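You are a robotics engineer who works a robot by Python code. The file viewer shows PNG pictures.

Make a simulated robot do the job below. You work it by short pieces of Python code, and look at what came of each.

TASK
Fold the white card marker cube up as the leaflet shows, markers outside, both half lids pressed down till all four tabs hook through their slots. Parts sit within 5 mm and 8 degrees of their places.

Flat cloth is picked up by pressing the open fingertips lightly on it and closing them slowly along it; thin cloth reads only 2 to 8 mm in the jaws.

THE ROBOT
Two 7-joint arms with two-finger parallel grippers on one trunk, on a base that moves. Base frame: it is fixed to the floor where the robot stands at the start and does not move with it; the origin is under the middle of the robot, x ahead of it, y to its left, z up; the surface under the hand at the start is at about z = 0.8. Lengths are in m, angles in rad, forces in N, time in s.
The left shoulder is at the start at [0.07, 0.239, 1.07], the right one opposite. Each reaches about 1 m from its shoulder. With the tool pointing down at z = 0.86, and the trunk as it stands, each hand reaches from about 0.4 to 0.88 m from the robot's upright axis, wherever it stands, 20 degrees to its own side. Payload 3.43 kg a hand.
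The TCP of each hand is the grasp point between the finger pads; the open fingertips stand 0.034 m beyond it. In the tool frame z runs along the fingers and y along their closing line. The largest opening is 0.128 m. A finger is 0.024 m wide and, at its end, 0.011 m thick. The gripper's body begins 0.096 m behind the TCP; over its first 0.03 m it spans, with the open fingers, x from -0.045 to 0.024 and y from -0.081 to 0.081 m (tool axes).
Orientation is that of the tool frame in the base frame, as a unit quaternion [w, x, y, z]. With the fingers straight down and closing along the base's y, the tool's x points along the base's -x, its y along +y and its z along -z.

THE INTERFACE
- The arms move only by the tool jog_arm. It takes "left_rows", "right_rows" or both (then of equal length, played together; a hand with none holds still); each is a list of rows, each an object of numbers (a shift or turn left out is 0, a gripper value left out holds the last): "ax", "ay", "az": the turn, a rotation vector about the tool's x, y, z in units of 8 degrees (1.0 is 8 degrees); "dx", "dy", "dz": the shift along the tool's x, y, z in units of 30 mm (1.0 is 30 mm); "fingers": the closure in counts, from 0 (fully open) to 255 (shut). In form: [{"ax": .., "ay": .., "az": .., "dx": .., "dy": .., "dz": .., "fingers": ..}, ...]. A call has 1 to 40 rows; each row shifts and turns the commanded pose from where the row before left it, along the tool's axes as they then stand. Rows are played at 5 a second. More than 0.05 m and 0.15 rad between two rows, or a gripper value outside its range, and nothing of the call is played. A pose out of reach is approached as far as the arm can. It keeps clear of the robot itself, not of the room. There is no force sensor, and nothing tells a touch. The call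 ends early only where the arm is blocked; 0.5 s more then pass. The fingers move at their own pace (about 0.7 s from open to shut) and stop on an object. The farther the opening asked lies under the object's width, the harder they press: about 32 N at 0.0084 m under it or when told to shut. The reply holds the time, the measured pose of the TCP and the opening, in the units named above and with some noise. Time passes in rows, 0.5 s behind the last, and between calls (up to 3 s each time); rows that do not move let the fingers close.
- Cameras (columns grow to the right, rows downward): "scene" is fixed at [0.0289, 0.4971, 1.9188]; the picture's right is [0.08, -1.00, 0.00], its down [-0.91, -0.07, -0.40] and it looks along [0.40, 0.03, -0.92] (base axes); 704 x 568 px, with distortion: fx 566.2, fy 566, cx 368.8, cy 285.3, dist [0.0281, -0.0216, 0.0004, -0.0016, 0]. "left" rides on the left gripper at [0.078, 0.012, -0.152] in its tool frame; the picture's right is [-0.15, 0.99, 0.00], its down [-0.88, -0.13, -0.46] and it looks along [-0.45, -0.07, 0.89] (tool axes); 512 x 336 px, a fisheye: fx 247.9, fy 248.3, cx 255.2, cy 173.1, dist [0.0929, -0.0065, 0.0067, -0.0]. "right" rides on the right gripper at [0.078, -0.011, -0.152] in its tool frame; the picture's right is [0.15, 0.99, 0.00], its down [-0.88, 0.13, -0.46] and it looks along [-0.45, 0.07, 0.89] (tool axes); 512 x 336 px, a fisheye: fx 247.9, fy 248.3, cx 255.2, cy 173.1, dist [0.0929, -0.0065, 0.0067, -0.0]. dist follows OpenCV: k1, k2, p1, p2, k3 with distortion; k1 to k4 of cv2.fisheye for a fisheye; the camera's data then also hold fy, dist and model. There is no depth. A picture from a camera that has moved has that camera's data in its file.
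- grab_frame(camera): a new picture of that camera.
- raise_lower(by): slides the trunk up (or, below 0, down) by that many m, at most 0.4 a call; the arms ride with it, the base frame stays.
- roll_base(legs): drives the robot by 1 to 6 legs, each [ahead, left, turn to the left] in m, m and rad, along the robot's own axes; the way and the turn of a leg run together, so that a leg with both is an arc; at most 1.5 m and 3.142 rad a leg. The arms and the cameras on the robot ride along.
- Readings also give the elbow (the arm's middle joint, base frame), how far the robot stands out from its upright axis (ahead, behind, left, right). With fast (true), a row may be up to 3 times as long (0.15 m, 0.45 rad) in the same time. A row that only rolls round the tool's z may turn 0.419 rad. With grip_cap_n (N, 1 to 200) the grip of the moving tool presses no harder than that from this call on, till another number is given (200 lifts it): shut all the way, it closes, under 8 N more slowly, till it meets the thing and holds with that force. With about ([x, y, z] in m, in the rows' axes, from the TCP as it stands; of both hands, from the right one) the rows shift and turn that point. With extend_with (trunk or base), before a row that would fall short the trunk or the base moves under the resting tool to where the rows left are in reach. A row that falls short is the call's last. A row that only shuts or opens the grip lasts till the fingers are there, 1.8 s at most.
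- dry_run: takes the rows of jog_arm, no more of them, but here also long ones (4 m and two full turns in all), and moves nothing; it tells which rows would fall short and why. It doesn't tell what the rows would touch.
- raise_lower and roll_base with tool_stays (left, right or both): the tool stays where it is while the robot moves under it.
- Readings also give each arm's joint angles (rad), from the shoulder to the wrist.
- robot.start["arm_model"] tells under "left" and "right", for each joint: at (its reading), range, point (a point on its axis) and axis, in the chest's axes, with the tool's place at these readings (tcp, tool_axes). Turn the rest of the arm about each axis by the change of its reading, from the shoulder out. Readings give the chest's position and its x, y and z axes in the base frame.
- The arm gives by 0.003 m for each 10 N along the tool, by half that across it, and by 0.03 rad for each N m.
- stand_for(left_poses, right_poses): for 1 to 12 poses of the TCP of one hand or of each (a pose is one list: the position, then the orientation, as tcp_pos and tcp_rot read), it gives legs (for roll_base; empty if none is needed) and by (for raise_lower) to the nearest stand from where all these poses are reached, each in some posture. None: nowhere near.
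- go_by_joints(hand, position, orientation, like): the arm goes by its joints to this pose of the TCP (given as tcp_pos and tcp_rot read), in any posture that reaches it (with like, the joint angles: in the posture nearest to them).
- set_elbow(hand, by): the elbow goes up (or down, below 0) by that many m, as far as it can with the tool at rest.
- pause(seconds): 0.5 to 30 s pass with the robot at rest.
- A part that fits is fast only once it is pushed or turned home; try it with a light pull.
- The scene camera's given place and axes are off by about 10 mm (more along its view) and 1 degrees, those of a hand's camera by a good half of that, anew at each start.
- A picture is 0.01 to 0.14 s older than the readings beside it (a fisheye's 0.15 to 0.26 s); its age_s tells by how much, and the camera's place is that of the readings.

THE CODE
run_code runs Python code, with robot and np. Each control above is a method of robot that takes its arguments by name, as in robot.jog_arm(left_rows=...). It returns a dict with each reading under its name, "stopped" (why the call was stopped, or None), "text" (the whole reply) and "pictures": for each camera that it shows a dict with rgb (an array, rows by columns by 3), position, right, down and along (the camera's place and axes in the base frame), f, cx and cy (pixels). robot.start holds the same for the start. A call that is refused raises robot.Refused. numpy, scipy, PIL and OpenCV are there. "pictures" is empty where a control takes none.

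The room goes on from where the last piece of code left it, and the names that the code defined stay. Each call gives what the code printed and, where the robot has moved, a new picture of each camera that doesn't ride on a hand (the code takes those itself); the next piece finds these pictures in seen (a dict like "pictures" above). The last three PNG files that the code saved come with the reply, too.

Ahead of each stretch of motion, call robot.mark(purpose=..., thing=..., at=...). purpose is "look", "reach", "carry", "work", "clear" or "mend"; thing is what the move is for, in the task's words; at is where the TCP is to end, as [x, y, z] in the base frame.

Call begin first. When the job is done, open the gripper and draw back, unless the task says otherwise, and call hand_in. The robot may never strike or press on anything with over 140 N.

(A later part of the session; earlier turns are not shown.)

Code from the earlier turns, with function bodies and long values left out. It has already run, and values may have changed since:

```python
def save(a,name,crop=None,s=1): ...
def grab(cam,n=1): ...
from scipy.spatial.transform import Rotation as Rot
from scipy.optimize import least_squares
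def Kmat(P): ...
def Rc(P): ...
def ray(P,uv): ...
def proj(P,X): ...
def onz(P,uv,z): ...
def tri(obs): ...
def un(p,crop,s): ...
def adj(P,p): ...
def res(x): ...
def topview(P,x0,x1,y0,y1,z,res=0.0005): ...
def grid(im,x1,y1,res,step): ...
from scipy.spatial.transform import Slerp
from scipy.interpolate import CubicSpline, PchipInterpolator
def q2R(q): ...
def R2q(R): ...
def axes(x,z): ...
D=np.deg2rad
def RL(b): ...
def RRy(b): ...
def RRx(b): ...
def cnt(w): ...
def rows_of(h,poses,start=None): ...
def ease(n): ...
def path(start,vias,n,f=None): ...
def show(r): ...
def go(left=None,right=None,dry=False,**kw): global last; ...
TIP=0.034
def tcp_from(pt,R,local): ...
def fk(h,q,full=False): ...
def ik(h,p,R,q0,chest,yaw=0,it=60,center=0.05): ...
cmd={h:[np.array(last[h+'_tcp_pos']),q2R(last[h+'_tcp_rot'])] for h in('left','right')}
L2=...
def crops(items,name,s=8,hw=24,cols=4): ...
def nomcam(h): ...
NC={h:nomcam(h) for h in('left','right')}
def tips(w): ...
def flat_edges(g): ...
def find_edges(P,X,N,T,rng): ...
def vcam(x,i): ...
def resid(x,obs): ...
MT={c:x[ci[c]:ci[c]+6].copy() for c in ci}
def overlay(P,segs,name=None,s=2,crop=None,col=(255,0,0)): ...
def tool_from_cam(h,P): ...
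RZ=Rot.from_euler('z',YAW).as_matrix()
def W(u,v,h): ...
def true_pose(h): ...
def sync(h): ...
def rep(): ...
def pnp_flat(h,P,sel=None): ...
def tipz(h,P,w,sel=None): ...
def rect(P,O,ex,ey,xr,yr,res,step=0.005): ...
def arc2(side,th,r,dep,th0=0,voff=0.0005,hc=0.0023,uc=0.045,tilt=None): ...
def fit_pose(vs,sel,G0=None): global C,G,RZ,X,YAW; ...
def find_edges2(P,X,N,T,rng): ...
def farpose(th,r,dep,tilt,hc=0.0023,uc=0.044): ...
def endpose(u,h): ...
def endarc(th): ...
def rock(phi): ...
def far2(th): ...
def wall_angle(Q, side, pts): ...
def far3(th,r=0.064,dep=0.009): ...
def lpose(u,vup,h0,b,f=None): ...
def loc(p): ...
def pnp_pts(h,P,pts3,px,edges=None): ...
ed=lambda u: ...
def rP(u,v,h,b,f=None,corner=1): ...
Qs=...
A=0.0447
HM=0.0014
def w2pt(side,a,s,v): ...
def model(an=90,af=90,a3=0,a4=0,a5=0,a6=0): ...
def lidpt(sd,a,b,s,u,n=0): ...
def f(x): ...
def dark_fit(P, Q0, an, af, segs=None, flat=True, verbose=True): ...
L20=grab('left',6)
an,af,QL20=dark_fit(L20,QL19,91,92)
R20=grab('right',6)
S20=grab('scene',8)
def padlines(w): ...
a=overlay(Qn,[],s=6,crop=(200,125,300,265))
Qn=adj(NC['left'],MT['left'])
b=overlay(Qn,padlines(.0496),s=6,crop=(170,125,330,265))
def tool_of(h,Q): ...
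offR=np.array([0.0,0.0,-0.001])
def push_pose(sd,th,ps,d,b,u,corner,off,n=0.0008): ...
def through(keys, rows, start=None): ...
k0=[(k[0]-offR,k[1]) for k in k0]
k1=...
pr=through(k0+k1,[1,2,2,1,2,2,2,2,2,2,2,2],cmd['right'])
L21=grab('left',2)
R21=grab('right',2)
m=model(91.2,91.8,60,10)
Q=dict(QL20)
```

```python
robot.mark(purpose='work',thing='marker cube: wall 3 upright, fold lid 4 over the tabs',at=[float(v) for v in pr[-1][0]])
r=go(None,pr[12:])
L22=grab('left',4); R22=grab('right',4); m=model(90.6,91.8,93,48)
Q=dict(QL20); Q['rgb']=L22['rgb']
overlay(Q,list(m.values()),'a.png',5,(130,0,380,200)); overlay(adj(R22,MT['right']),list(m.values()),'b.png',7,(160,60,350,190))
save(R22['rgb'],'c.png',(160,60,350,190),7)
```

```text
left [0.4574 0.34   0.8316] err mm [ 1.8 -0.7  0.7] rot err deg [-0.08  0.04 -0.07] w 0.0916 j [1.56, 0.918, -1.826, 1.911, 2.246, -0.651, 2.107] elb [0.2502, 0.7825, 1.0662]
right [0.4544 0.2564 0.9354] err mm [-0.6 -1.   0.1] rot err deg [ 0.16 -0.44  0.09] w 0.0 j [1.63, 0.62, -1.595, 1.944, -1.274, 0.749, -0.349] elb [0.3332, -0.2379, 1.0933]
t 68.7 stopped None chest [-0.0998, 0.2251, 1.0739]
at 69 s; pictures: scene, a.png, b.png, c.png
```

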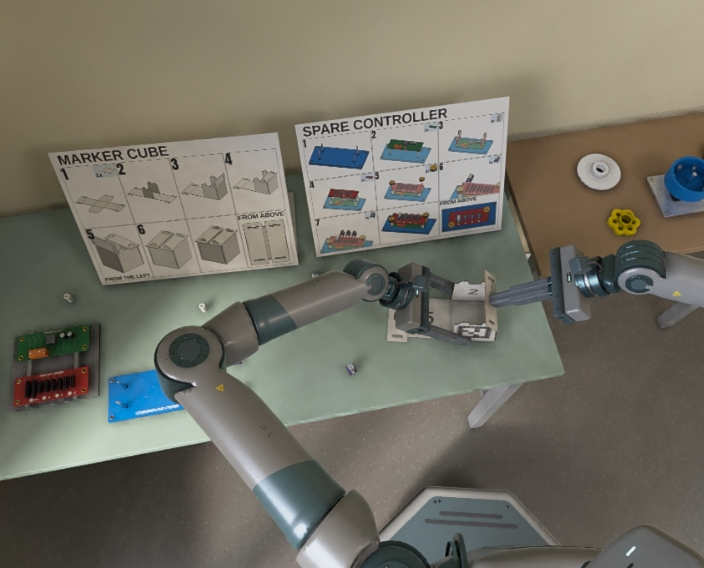

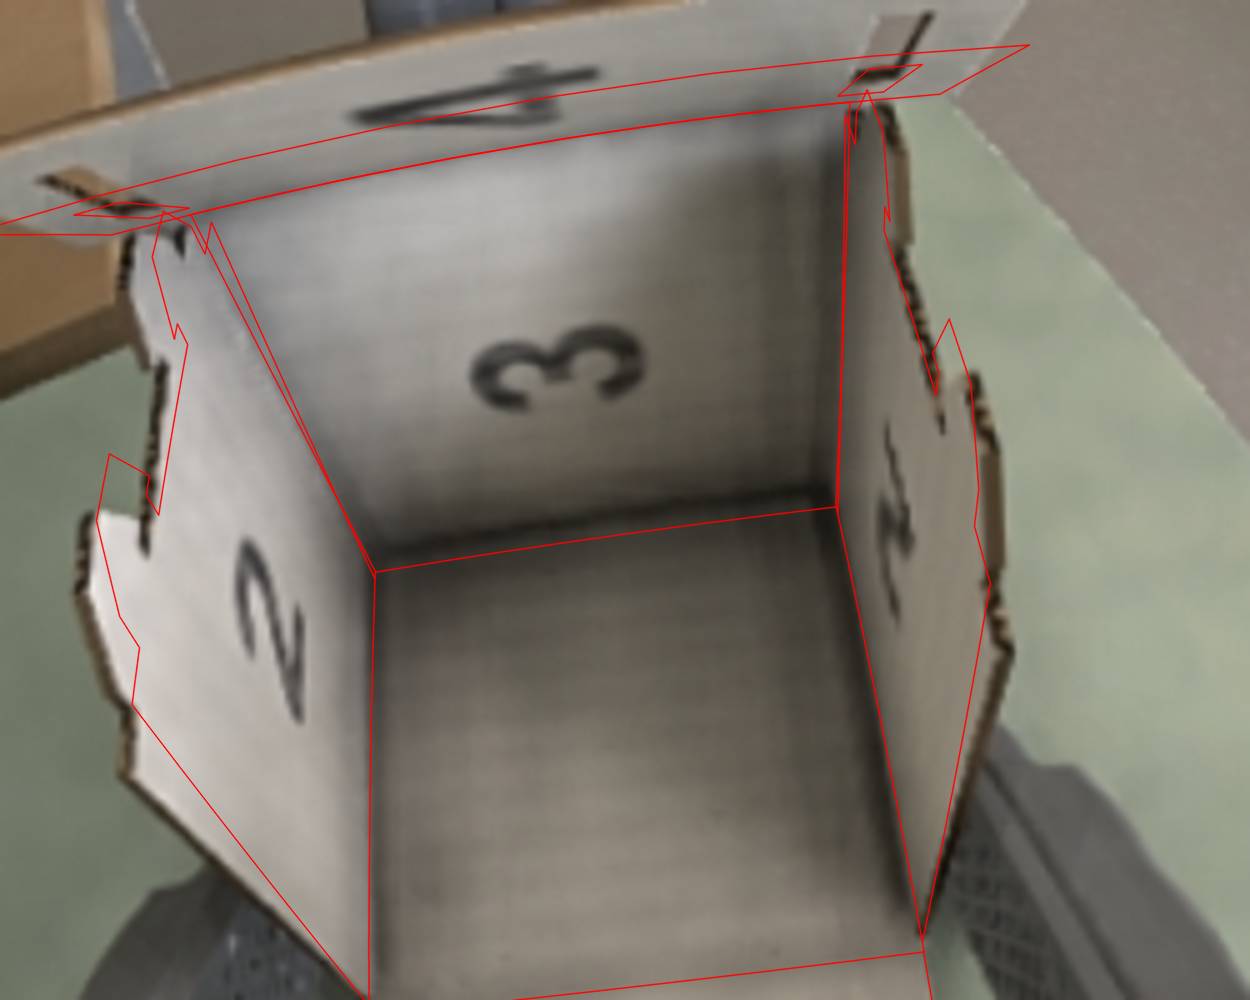

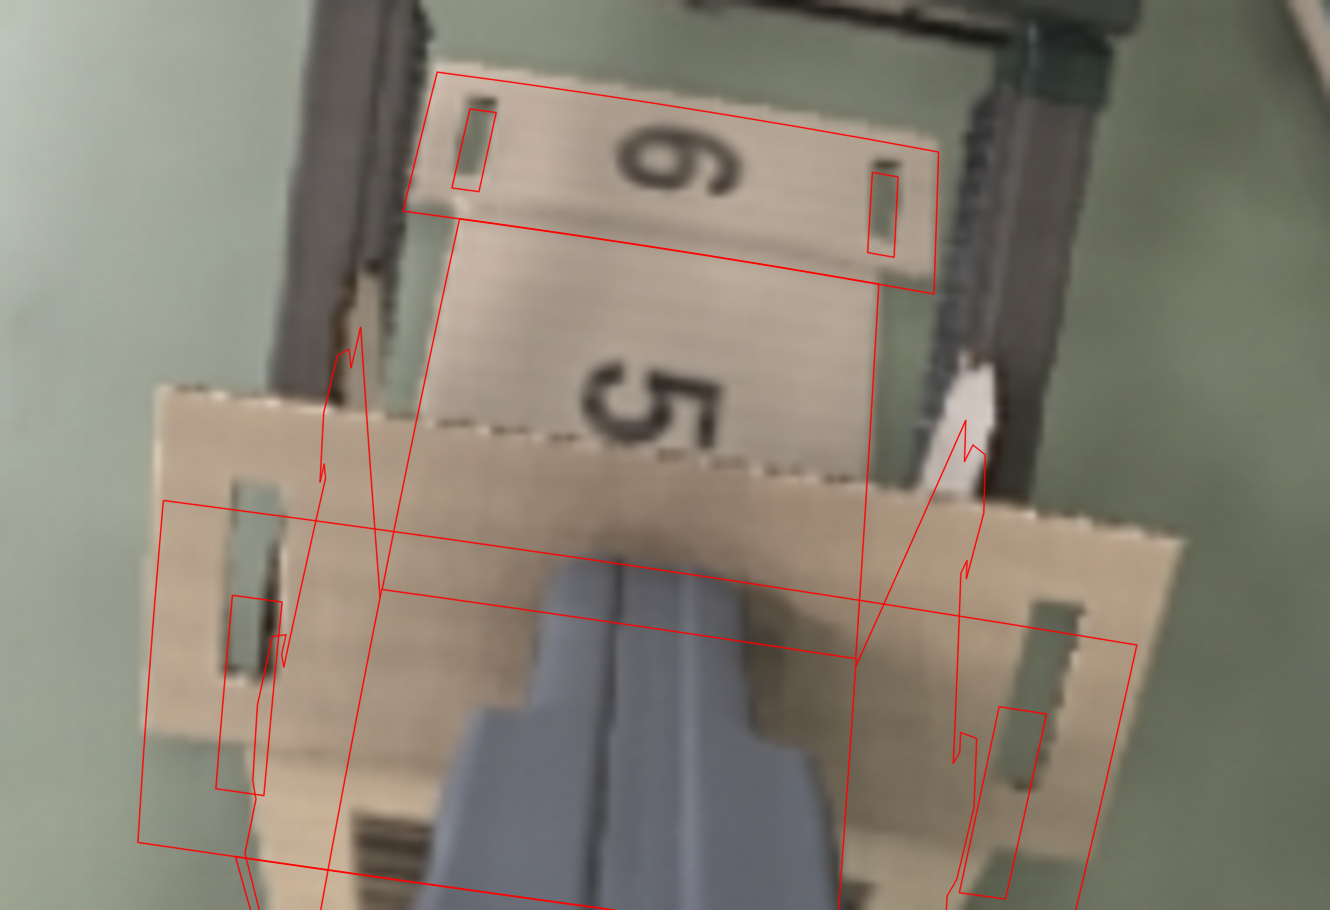

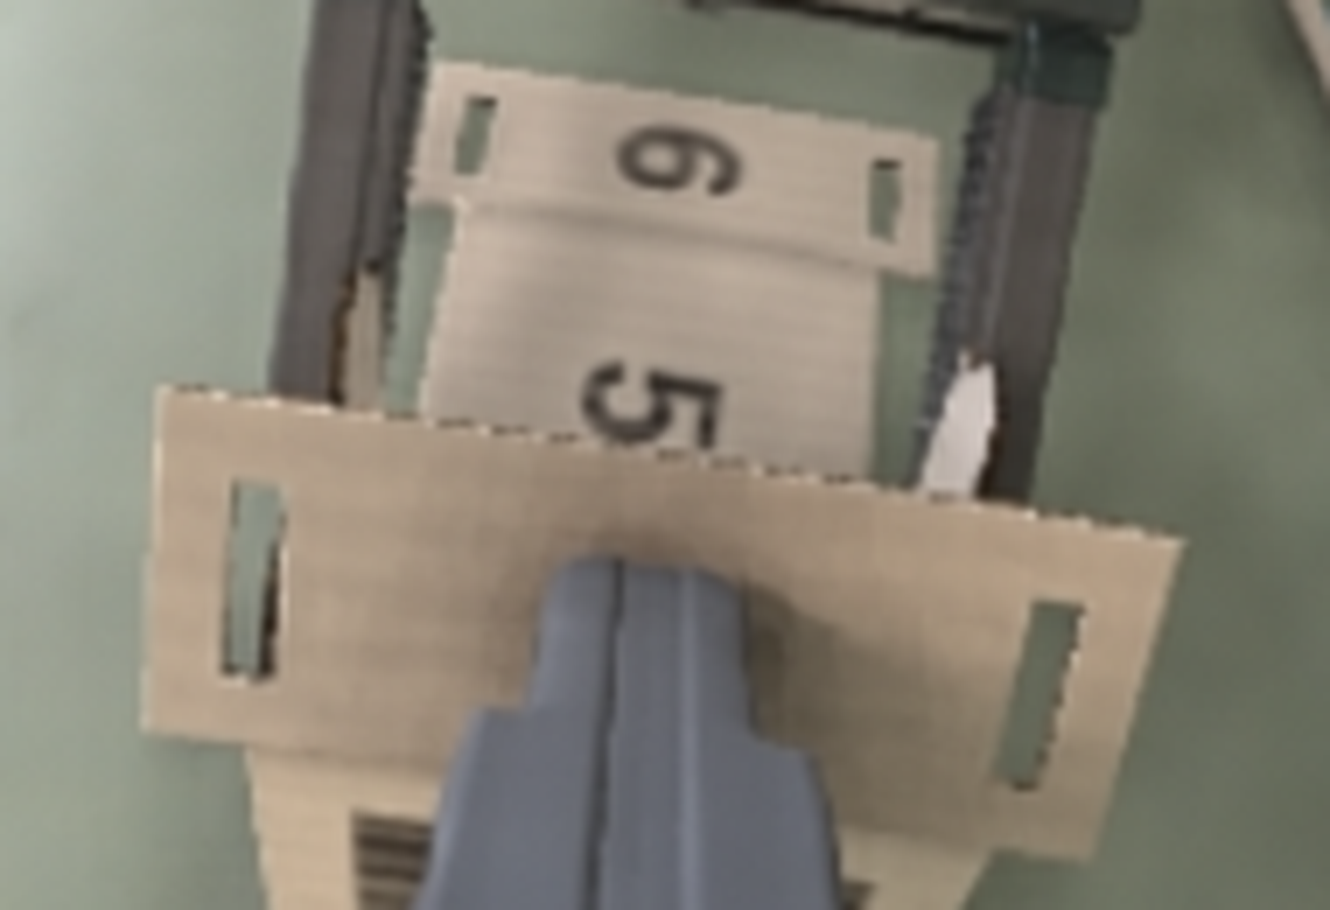

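```python
W0=W
def mk(dv=0,gam=0,du=0,yaw=0,dh=0):
    Rg_=Rot.from_euler('x',-D(gam)).as_matrix(); Ry=Rot.from_euler('z',D(yaw)).as_matrix(); e=np.array([0,A,HM])
    return lambda u,v,h: W0(*(Ry@(Rg_@(np.array([u,v,h],float)-e)+e)+[du,dv,dh]))
def st_pts(x,spec):
    # x: dv,gam,du,yaw,an,af,a3,a4,a5,a6
    global W
    W=mk(*x[:4]); out=[]
    for s in spec:
        if s[0]=='w': out.append(w2pt(s[1],x[4] if s[1]<0 else x[5],s[2],s[3]))
        elif s[0]=='l': out.append(lidpt(s[1],*(x[6:8] if s[1]<0 else x[8:10]),s[2],s[3],s[4]))
    W=W0; return np.array(out)
def st_model(x):
    global W
    W=mk(*x[:4]); m=model(*x[4:10]); W=W0; return list(m.values())
def st_fit(x0,sig,vs):
    x0=np.array(x0,float); n=len(x0)
    def f(x):
        r=list((x[:n]-x0)/sig)
        for i,(Q,spec,px) in enumerate(vs):
            p=x[n+6*i:n+6*i+6]; r+=list(((proj(adj(Q,p),st_pts(x,spec))-px)/.6).ravel())+list(p[:3]/.001)+list(p[3:]/.002)
        return np.array(r)
    o=least_squares(f,np.r_[x0,np.zeros(6*len(vs))],x_scale=np.r_[np.minimum(sig,1),[.001]*6*len(vs)],loss='soft_l1')
    print('dv,gam,du,yaw,an,af,a3,a4,a5,a6',o.x[:n],'cost',o.cost); print(o.x[n:].reshape(-1,6))
    return o.x[:n],[adj(v[0],o.x[n+6*i:n+6*i+6]) for i,v in enumerate(vs)]
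t2=.0008
rs=[(('l',-1,.0412,-.0566,t2),(158,386)),(('l',-1,.0412,.0566,t2),(1186,540)),(('l',-1,0,-.0566,t2),(141,728)),(('l',-1,0,.0566,t2),(1085,860)),
    (('l',-1,.0314,-.0476,t2),(234,480)),(('l',-1,.0314,-.0418,t2),(288,487)),(('l',-1,.0081,-.0476,t2),(221,674)),(('l',-1,.0314,.0418,t2),(1033,600)),(('l',-1,.0314,.0476,t2),(1084,606)),(('l',-1,.0081,.0476,t2),(1038,792)),
    (('l',1,.0412,-.0566,-t2),(433,60)),(('l',1,.0412,.0566,-t2),(940,137)),(('l',1,0,.0566,-t2),(934,278)),(('w',-1,.088,.039),(372,267)),(('w',1,.088,.039),(968,352))]
ls=[(('w',1,.088,.039),(125,775)),(('w',1,.1005,.025),(82,595)),(('w',1,.1005,.016),(88,515)),(('w',1,.1005,-.025),(129,236)),(('w',-1,.088,.039),(1008,652)),(('w',-1,.1005,.016),(973,374)),(('w',-1,.1005,-.025),(885,105)),
    (('l',-1,0,-.0566,-t2),(957,97)),(('l',-1,.0314,.0476,-t2),(38,181)),(('l',-1,.0314,-.0476,-t2),(935,12)),(('w',-1,0,.043),(922,935))]
Q=dict(QL20); Q['rgb']=L22['rgb']
sig=np.array([.005,10,.002,1,3,3,10,30,10,2])
xs,Qf=st_fit([0,4,0,0,90.6,91.8,93,40,-4,0],sig,[(adj(R22,MT['right']),[a for a,b in rs],np.array([un(b,(160,60),7) for a,b in rs])),(Q,[a for a,b in ls],np.array([un(b,(130,0),5) for a,b in ls]))])
p,R=tool_of('right',Qf[0]); Pq=p+R@[-.012,0,TIP]; print('Q',loc(Pq),'P',loc(p+R@[.012,0,TIP]),'off',p-cmd['right'][0])
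h0,h1,h2=st_pts(xs,[('l',-1,0,0,0),('l',-1,1,0,0),('l',-1,0,0,1)]); print('hinge',loc(h0),'dQ',(Pq-h0)@(h1-h0),'n',(Pq-h0)@(h2-h0))
overlay(Qf[1],st_model(xs),'a.png',5,(130,0,380,230)); overlay(Qf[0],st_model(xs),'b.png',7,(160,60,350,190))
```

```text
dv,gam,du,yaw,an,af,a3,a4,a5,a6 [ 0.      5.367  -0.      0.2228 90.4416 90.8886 93.2687 32.2055  5.1645 -0.0006] cost 14.104830475295357
[[-0.0005  0.0026  0.0002 -0.0004  0.     -0.0006]
 [-0.0003  0.0006 -0.0031  0.0004 -0.0007  0.0005]]
Q [-0.0008 -0.0297  0.104 ] P [-0.001  -0.0138  0.1219] off [-0.001  -0.0034  0.0003]
hinge [ 0.0001 -0.0309  0.0981] dQ 0.005186181795965919 n 0.0029525932949685334
at 69 s; pictures: a.png, b.png
```

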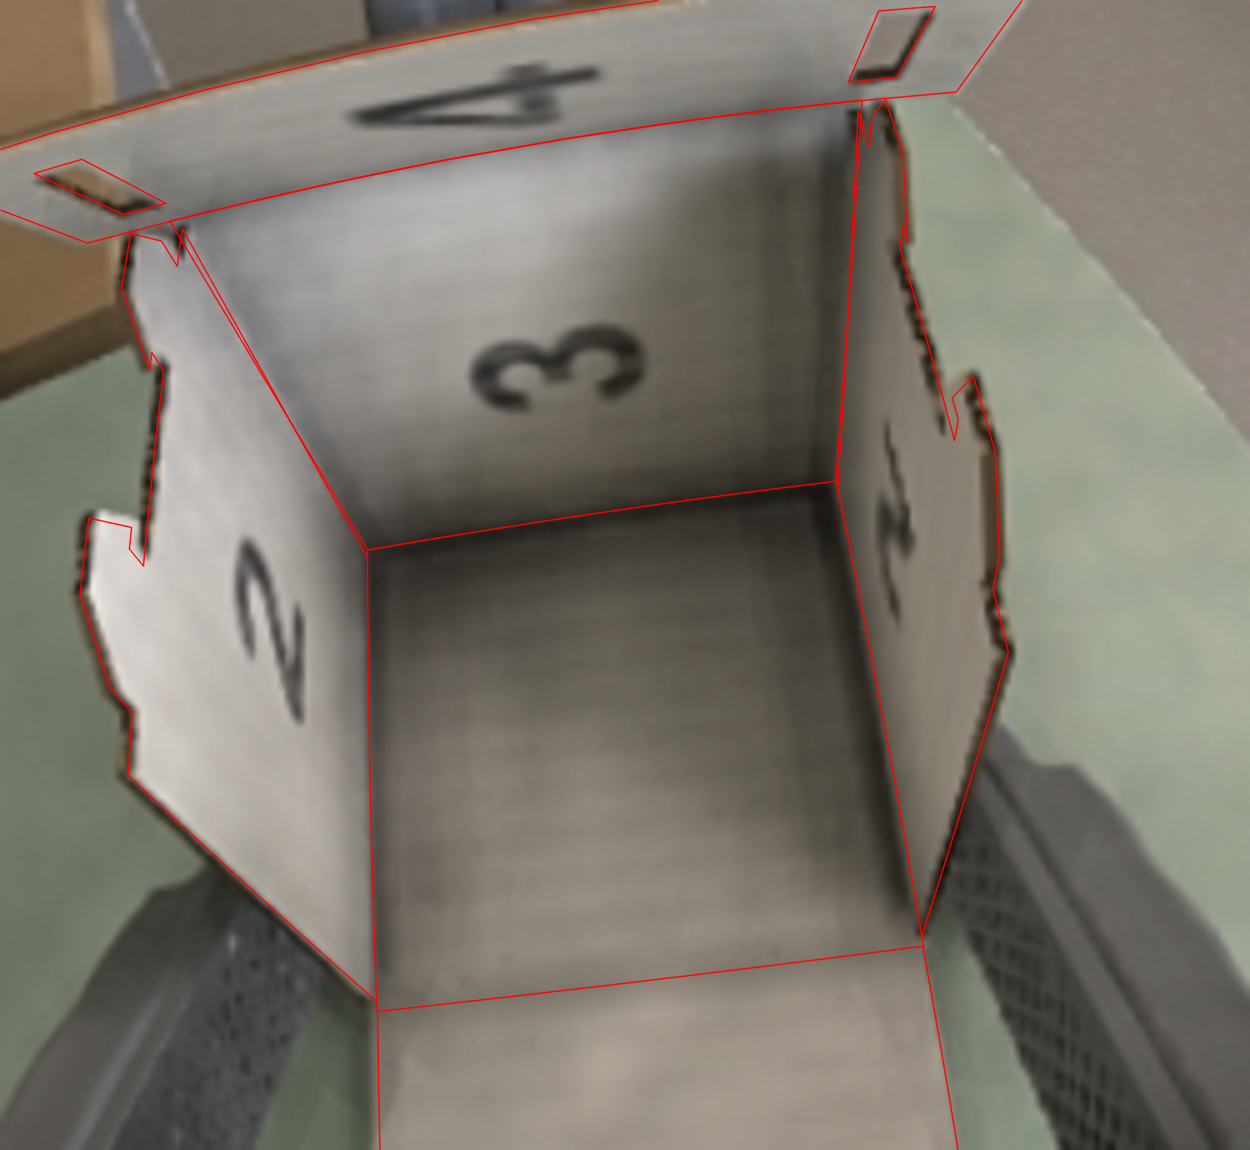

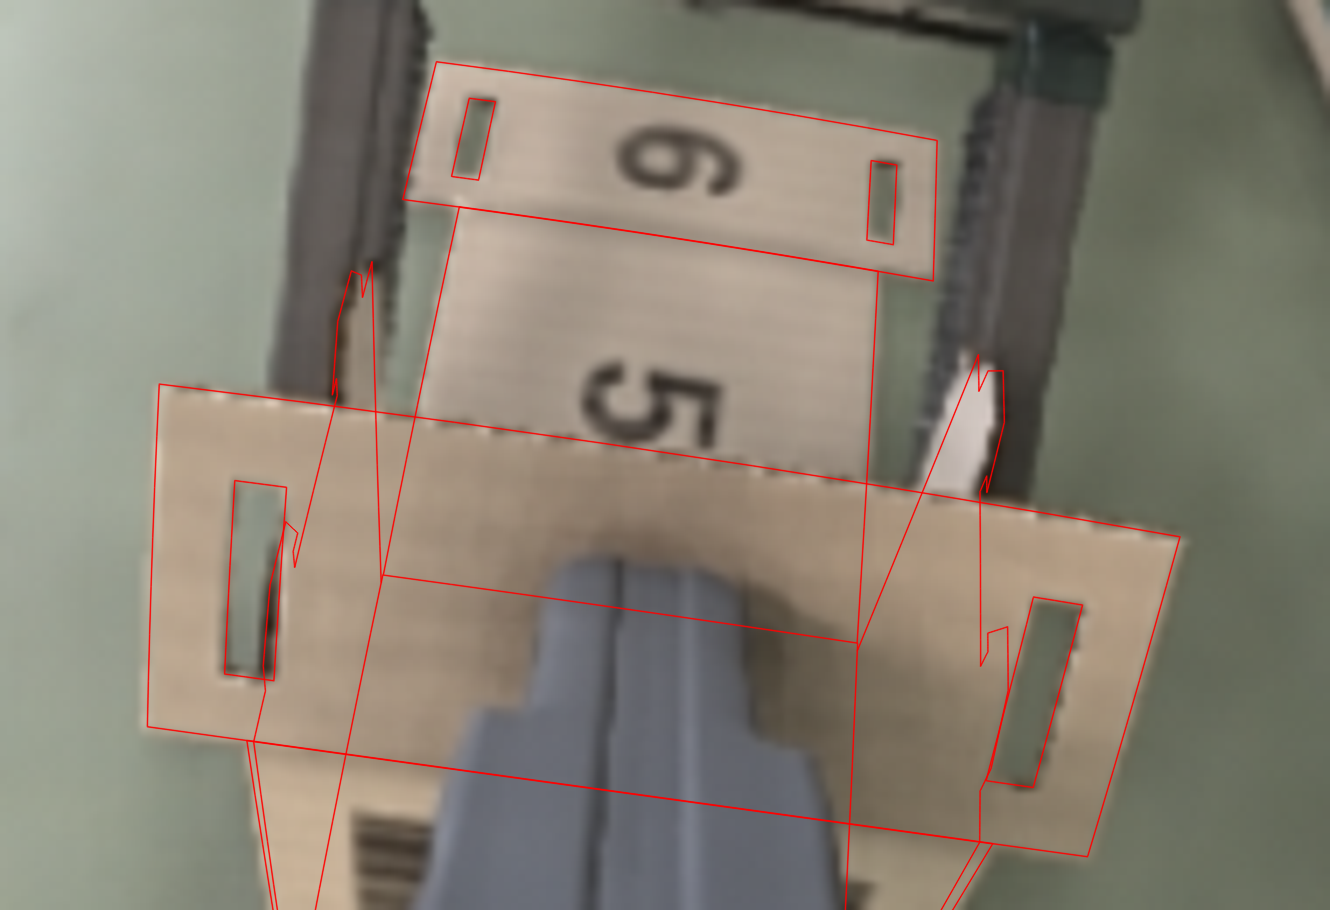

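```python
def lidP(x,sd,th,ps,d,u=0,n=0.0008):
    y=np.array(x,float); y[6 if sd<0 else 8]=th; y[7 if sd<0 else 9]=ps; return st_pts(y,[('l',sd,d,u,n)])[0]
Pc=cmd['right'][0]+cmd['right'][1]@[.012,0,TIP]; dP=0.0292
off=lidP(xs,-1,xs[6],xs[7],dP)-Pc; off[0]=0; print(off)
def lk(x,th,ps,d,b):
    R=RZ@RRy(b); return tcp_from(lidP(x,-1,th,ps,d)-off,R,[.012,0,TIP]),R
keys=[lk(xs,93.2,40,dP,36),lk(xs,93,54,dP,22),lk(xs,92.5,66,dP,12)]
pr=through(keys,[3,3,3],cmd['right'])
r=go(None,pr+through([lk(xs,92,88,dP,-3)],[4],pr[-1]),dry=True)
if 'short' not in r['text']:
    robot.mark(purpose='work',thing='marker cube: press lid 4 down over the tabs',at=[float(v) for v in pr[-1][0]])
    r=go(None,pr)
    L23=grab('left',4); R23=grab('right',4); y=xs.copy(); y[6:8]=92.5,66
    Q=dict(Qf[1]); Q['rgb']=L23['rgb']
    overlay(Q,st_model(y),'a.png',5,(130,0,380,230)); overlay(adj(R23,MT['right']),st_model(y),'b.png',7,(160,60,350,190)); save(R23['rgb'],'c.png',(160,60,350,190),7)
```

```text
[ 0.     -0.0019 -0.0007]
every row is in reach
left [0.4569 0.3413 0.8302] err mm [ 1.3  0.6 -0.7] rot err deg [-0.01  0.04  0.11] w 0.0915 j [1.557, 0.916, -1.829, 1.908, 2.243, -0.649, 2.107] elb [0.2534, 0.783, 1.065]
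right [0.4555 0.2772 0.945 ] err mm [ 0.2 -2.8  6.3] rot err deg [ 0.5  -0.55 -0.13] w 0.0 j [1.913, 0.272, -1.752, 1.737, -1.237, 1.218, -0.15] elb [0.3645, -0.0972, 1.2135]
t 70.9 stopped None chest [-0.1003, 0.2253, 1.0771]
at 71 s; pictures: scene, a.png, b.png, c.png
```

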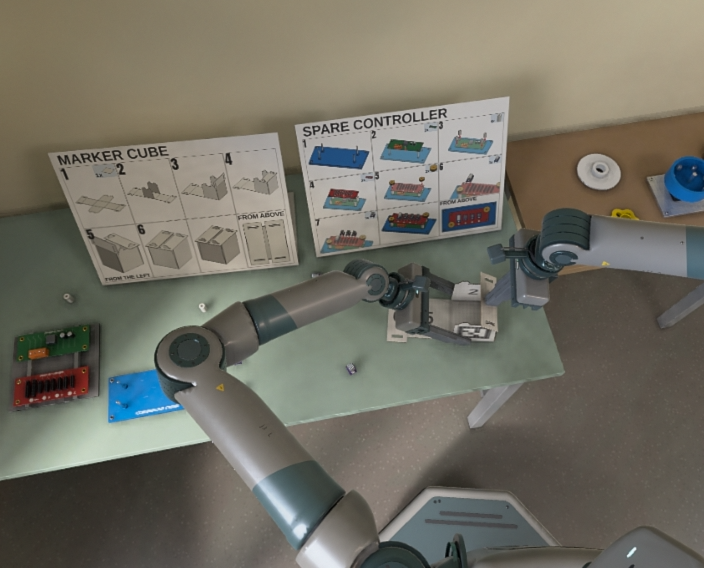

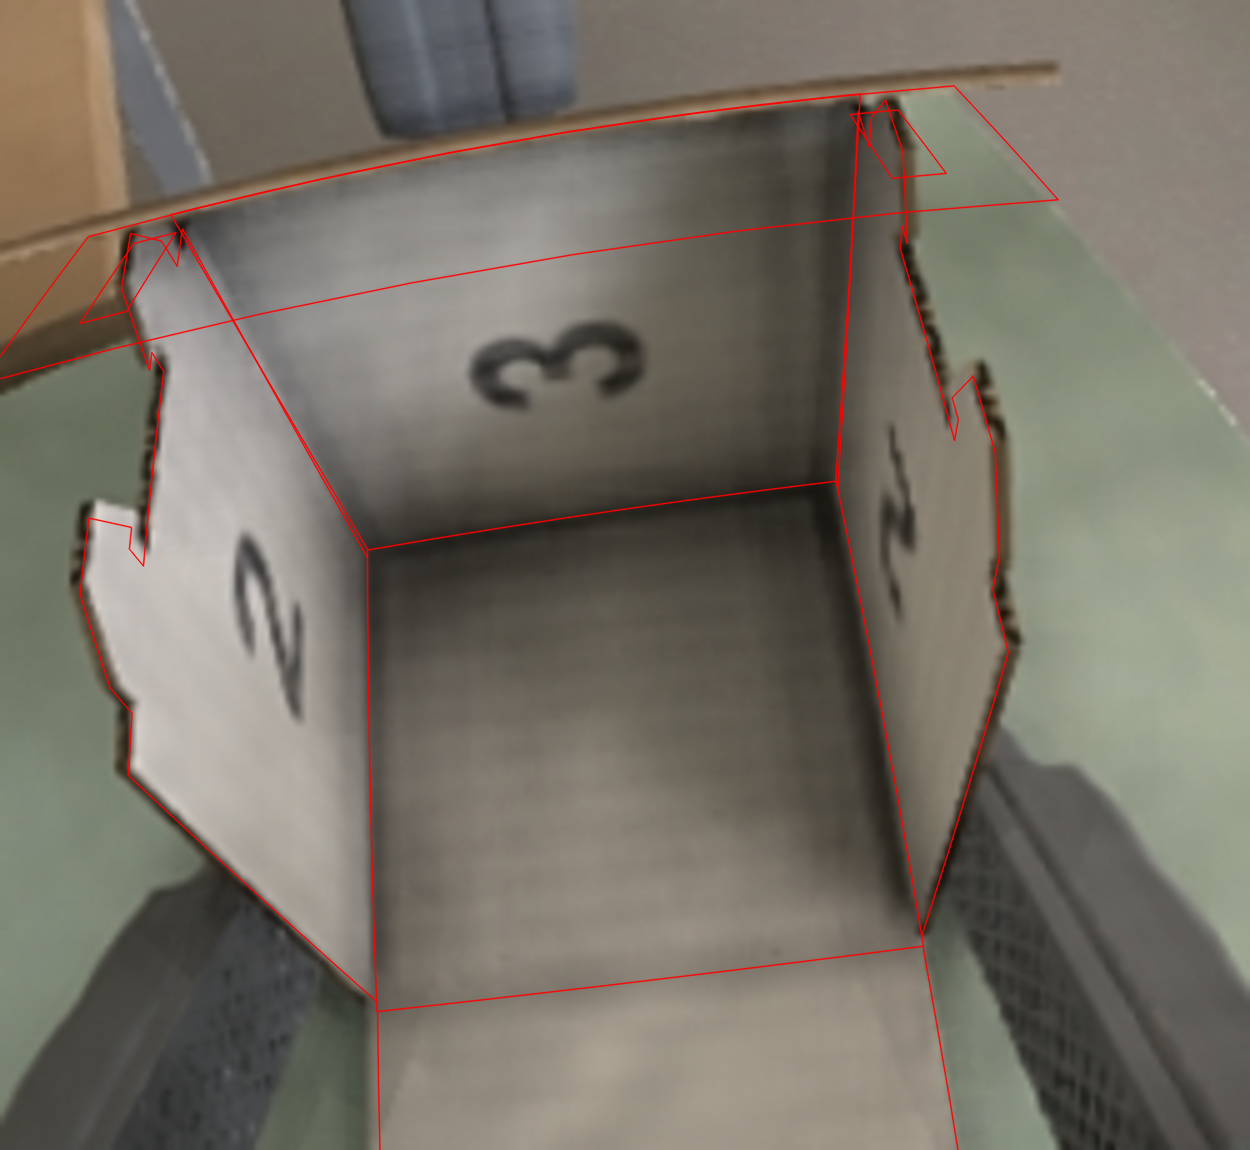

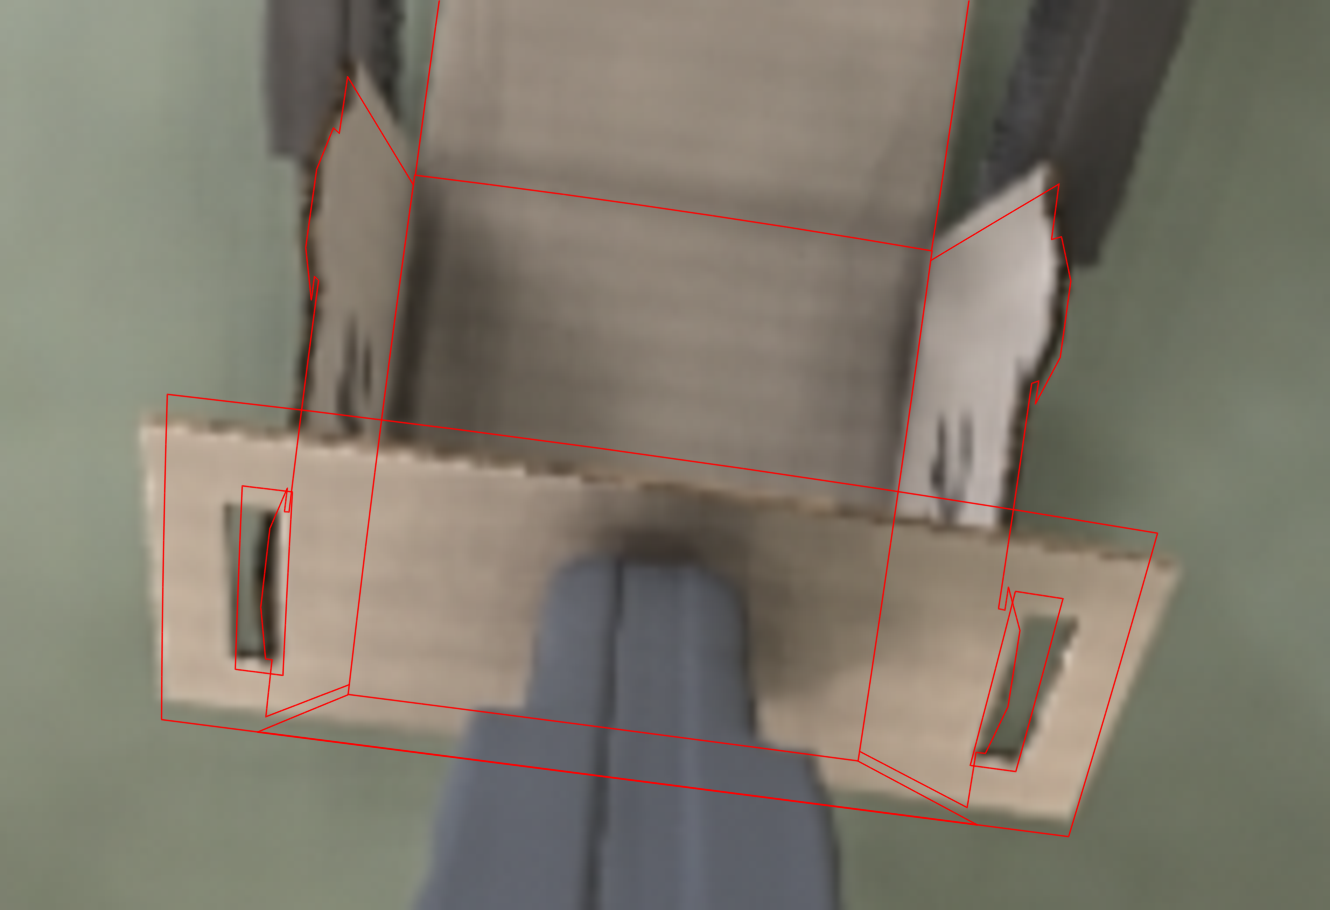

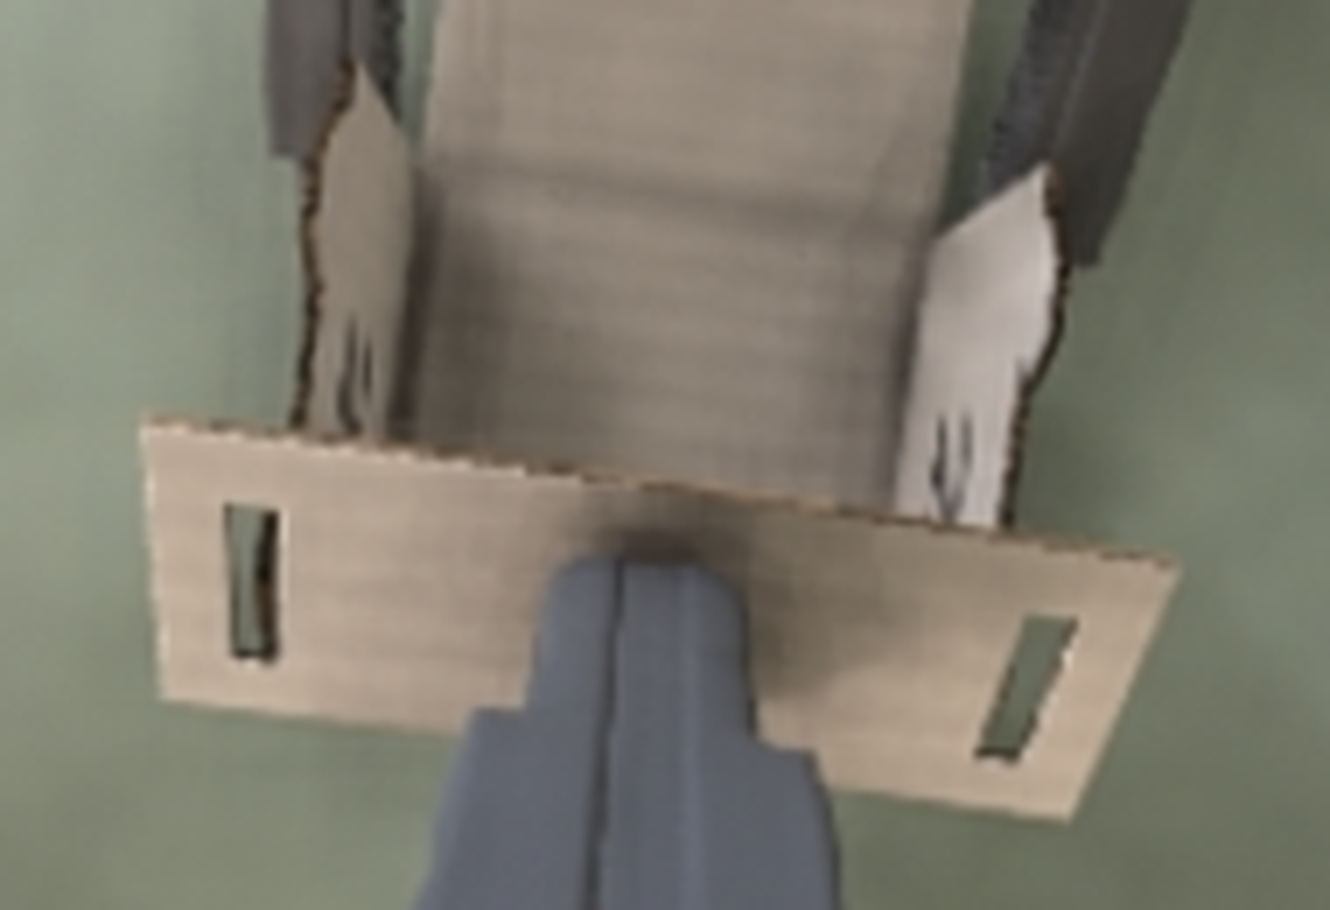

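```python
rep()
L24=grab('left',4); R24=grab('right',4)
Q=dict(Qf[1]); Q['rgb']=L24['rgb']
overlay(Q,st_model(y),'a.png',5,(130,0,380,230)); save(R24['rgb'],'c.png',(160,60,350,190),7)
print(R23['position'],R24['position'])
```

```text
left cam-derived [0.456  0.3412 0.8318] err mm [0.4  0.44 0.96] rot [-0.03 -0.05 -0.  ] tips z [0.8204 0.8015 0.8203 0.8014]
right cam-derived [0.4543 0.2781 0.9463] err mm [-0.99 -1.98  7.66] rot [ 0.64 -0.67  0.01] tips z [0.9158 0.9105 0.9158 0.9105]
[0.4427 0.3205 1.11  ] [0.4427 0.3205 1.11  ]
at 71 s; pictures: a.png, c.png
```

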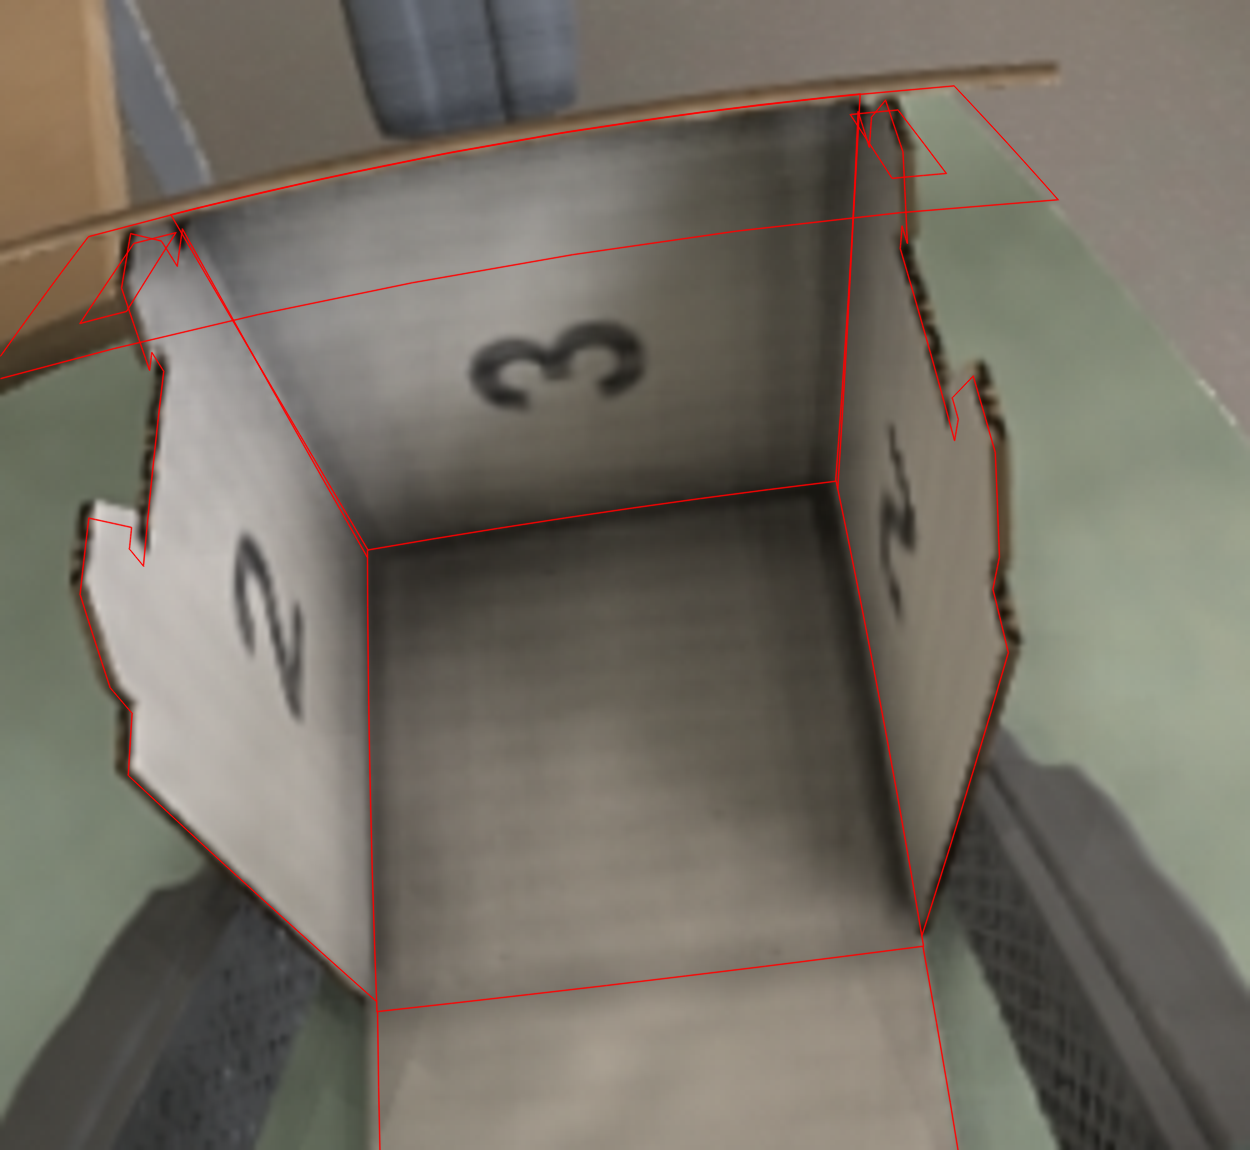

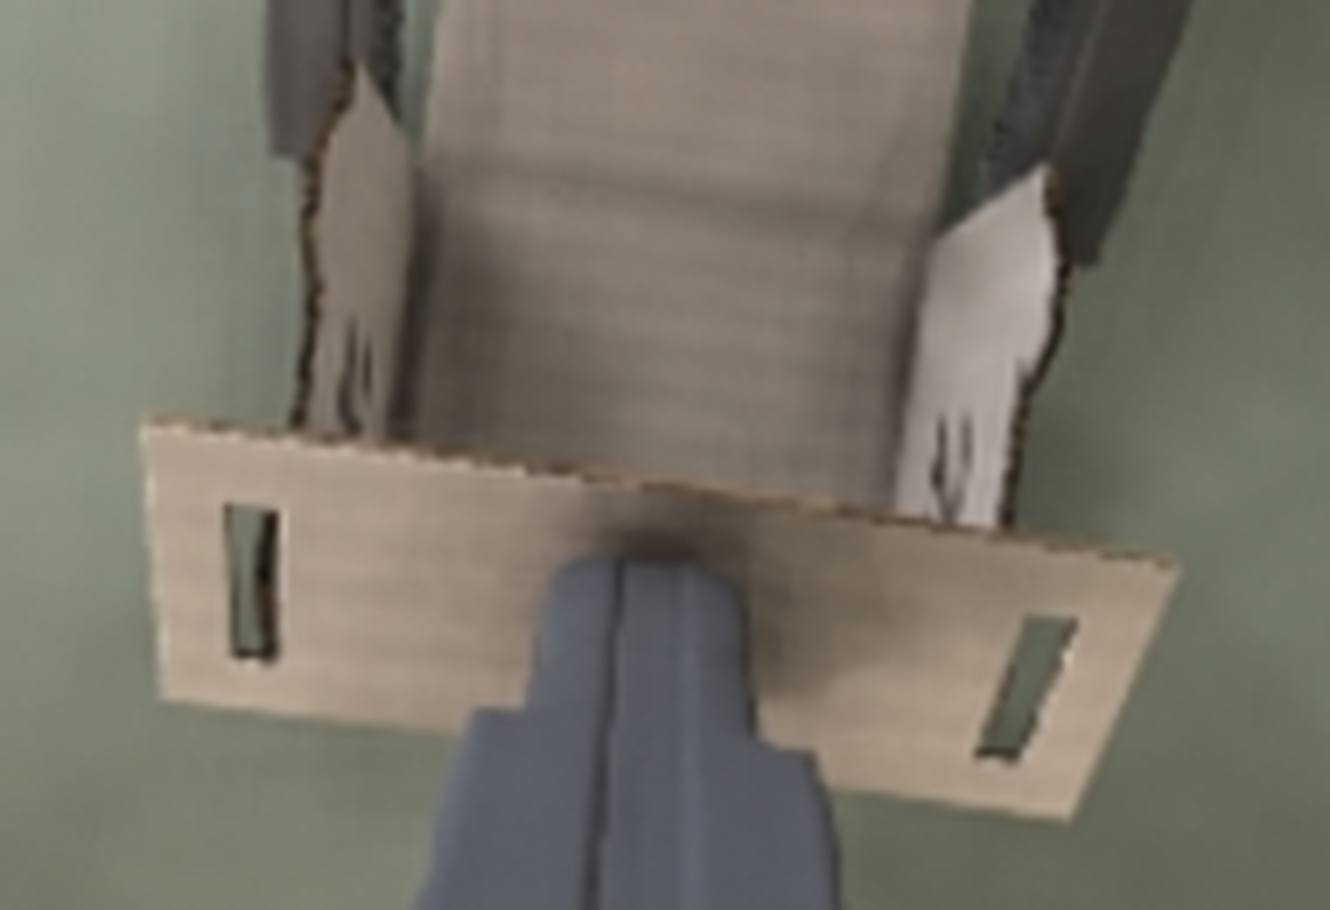

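```python
rs=[(('l',-1,.0412,-.0566,t2),(140,424)),(('l',-1,.0412,.0566,t2),(1182,571)),(('l',-1,0,-.0566,t2),(160,698)),(('l',-1,0,.0566,t2),(1070,821)),
    (('l',-1,.0314,-.0476,t2),(223,504)),(('l',-1,.0314,-.0418,t2),(279,512)),(('l',-1,.0081,-.0476,t2),(231,659)),(('l',-1,.0081,-.0418,t2),(277,663)),(('l',-1,.0314,.0418,t2),(1026,616)),(('l',-1,.0314,.0476,t2),(1078,620)),(('l',-1,.0081,.0476,t2),(1016,763)),
    (('w',-1,.088,.039),(353,62)),(('w',1,.088,.039),(1048,167))]
ls=[(('w',1,.088,.039),(122,772)),(('w',1,.1005,.025),(77,580)),(('w',1,.1005,.016),(86,505)),(('w',1,.1005,-.025),(128,233)),(('w',-1,.088,.039),(1016,642)),(('w',-1,.1005,.016),(981,365)),(('w',-1,.1005,-.025),(892,98)),
    (('l',-1,.0412,-.0566,0),(1058,70)),(('w',-1,0,.043),(922,935))]
Q=dict(Qf[1]); Q['rgb']=L24['rgb']
xs2,Qf2=st_fit(y,np.array([.001,10,.001,1,3,3,10,30,10,2]),[(adj(R24,MT['right']),[a for a,b in rs],np.array([un(b,(160,60),7) for a,b in rs])),(Q,[a for a,b in ls],np.array([un(b,(130,0),5) for a,b in ls]))])
def lidco(x,sd,P):
    h0,h1,h2,h3=st_pts(x,[('l',sd,0,0,0),('l',sd,1,0,0),('l',sd,0,1,0),('l',sd,0,0,1)]); return np.array([(P-h0)@(h-h0) for h in(h1,h2,h3)])
for sd in(-1,1):
    for s,v in((.1005,-.025),(.1005,-.016),(.093,-.0315)): print(sd,s,v,lidco(xs2,-1,st_pts(xs2,[('w',sd,s,v)])[0])*1e3)
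p,R=tool_of('right',Qf2[0]); print('P',lidco(xs2,-1,p+R@[.012,0,TIP])*1e3,p-cmd['right'][0])
overlay(Qf2[0],st_model(xs2),'b.png',7,(160,60,350,190))
R25=grab('right',12)
save(np.hstack([R25['rgb'][122:165,182:212],R25['rgb'][135:178,290:320]]),'a.png',s=22)
```

```text
dv,gam,du,yaw,an,af,a3,a4,a5,a6 [ 0.0007  4.8915 -0.      0.1625 89.9345 90.9286 93.1715 47.8853  5.1645 -0.0006] cost 12.428032596342428
[[-0.0001  0.002  -0.0002 -0.0004  0.0001 -0.0003]
 [ 0.0002  0.0007  0.0007  0.0002  0.0002  0.0003]]
-1 0.1005 -0.025 [ 18.5381 -44.8148  -0.5339]
-1 0.1005 -0.016 [ 25.538  -44.8148  -6.1908]
-1 0.093 -0.0315 [  8.7685 -44.8063  -2.2816]
1 0.1005 -0.025 [18.5298 43.0712 -0.5441]
1 0.1005 -0.016 [25.5298 43.0712 -6.2011]
1 0.093 -0.0315 [ 8.7608 43.1927 -2.2911]
P [31.5123 -0.4457  1.5935] [-0.0008 -0.004   0.0084]
at 71 s; pictures: b.png, a.png
```

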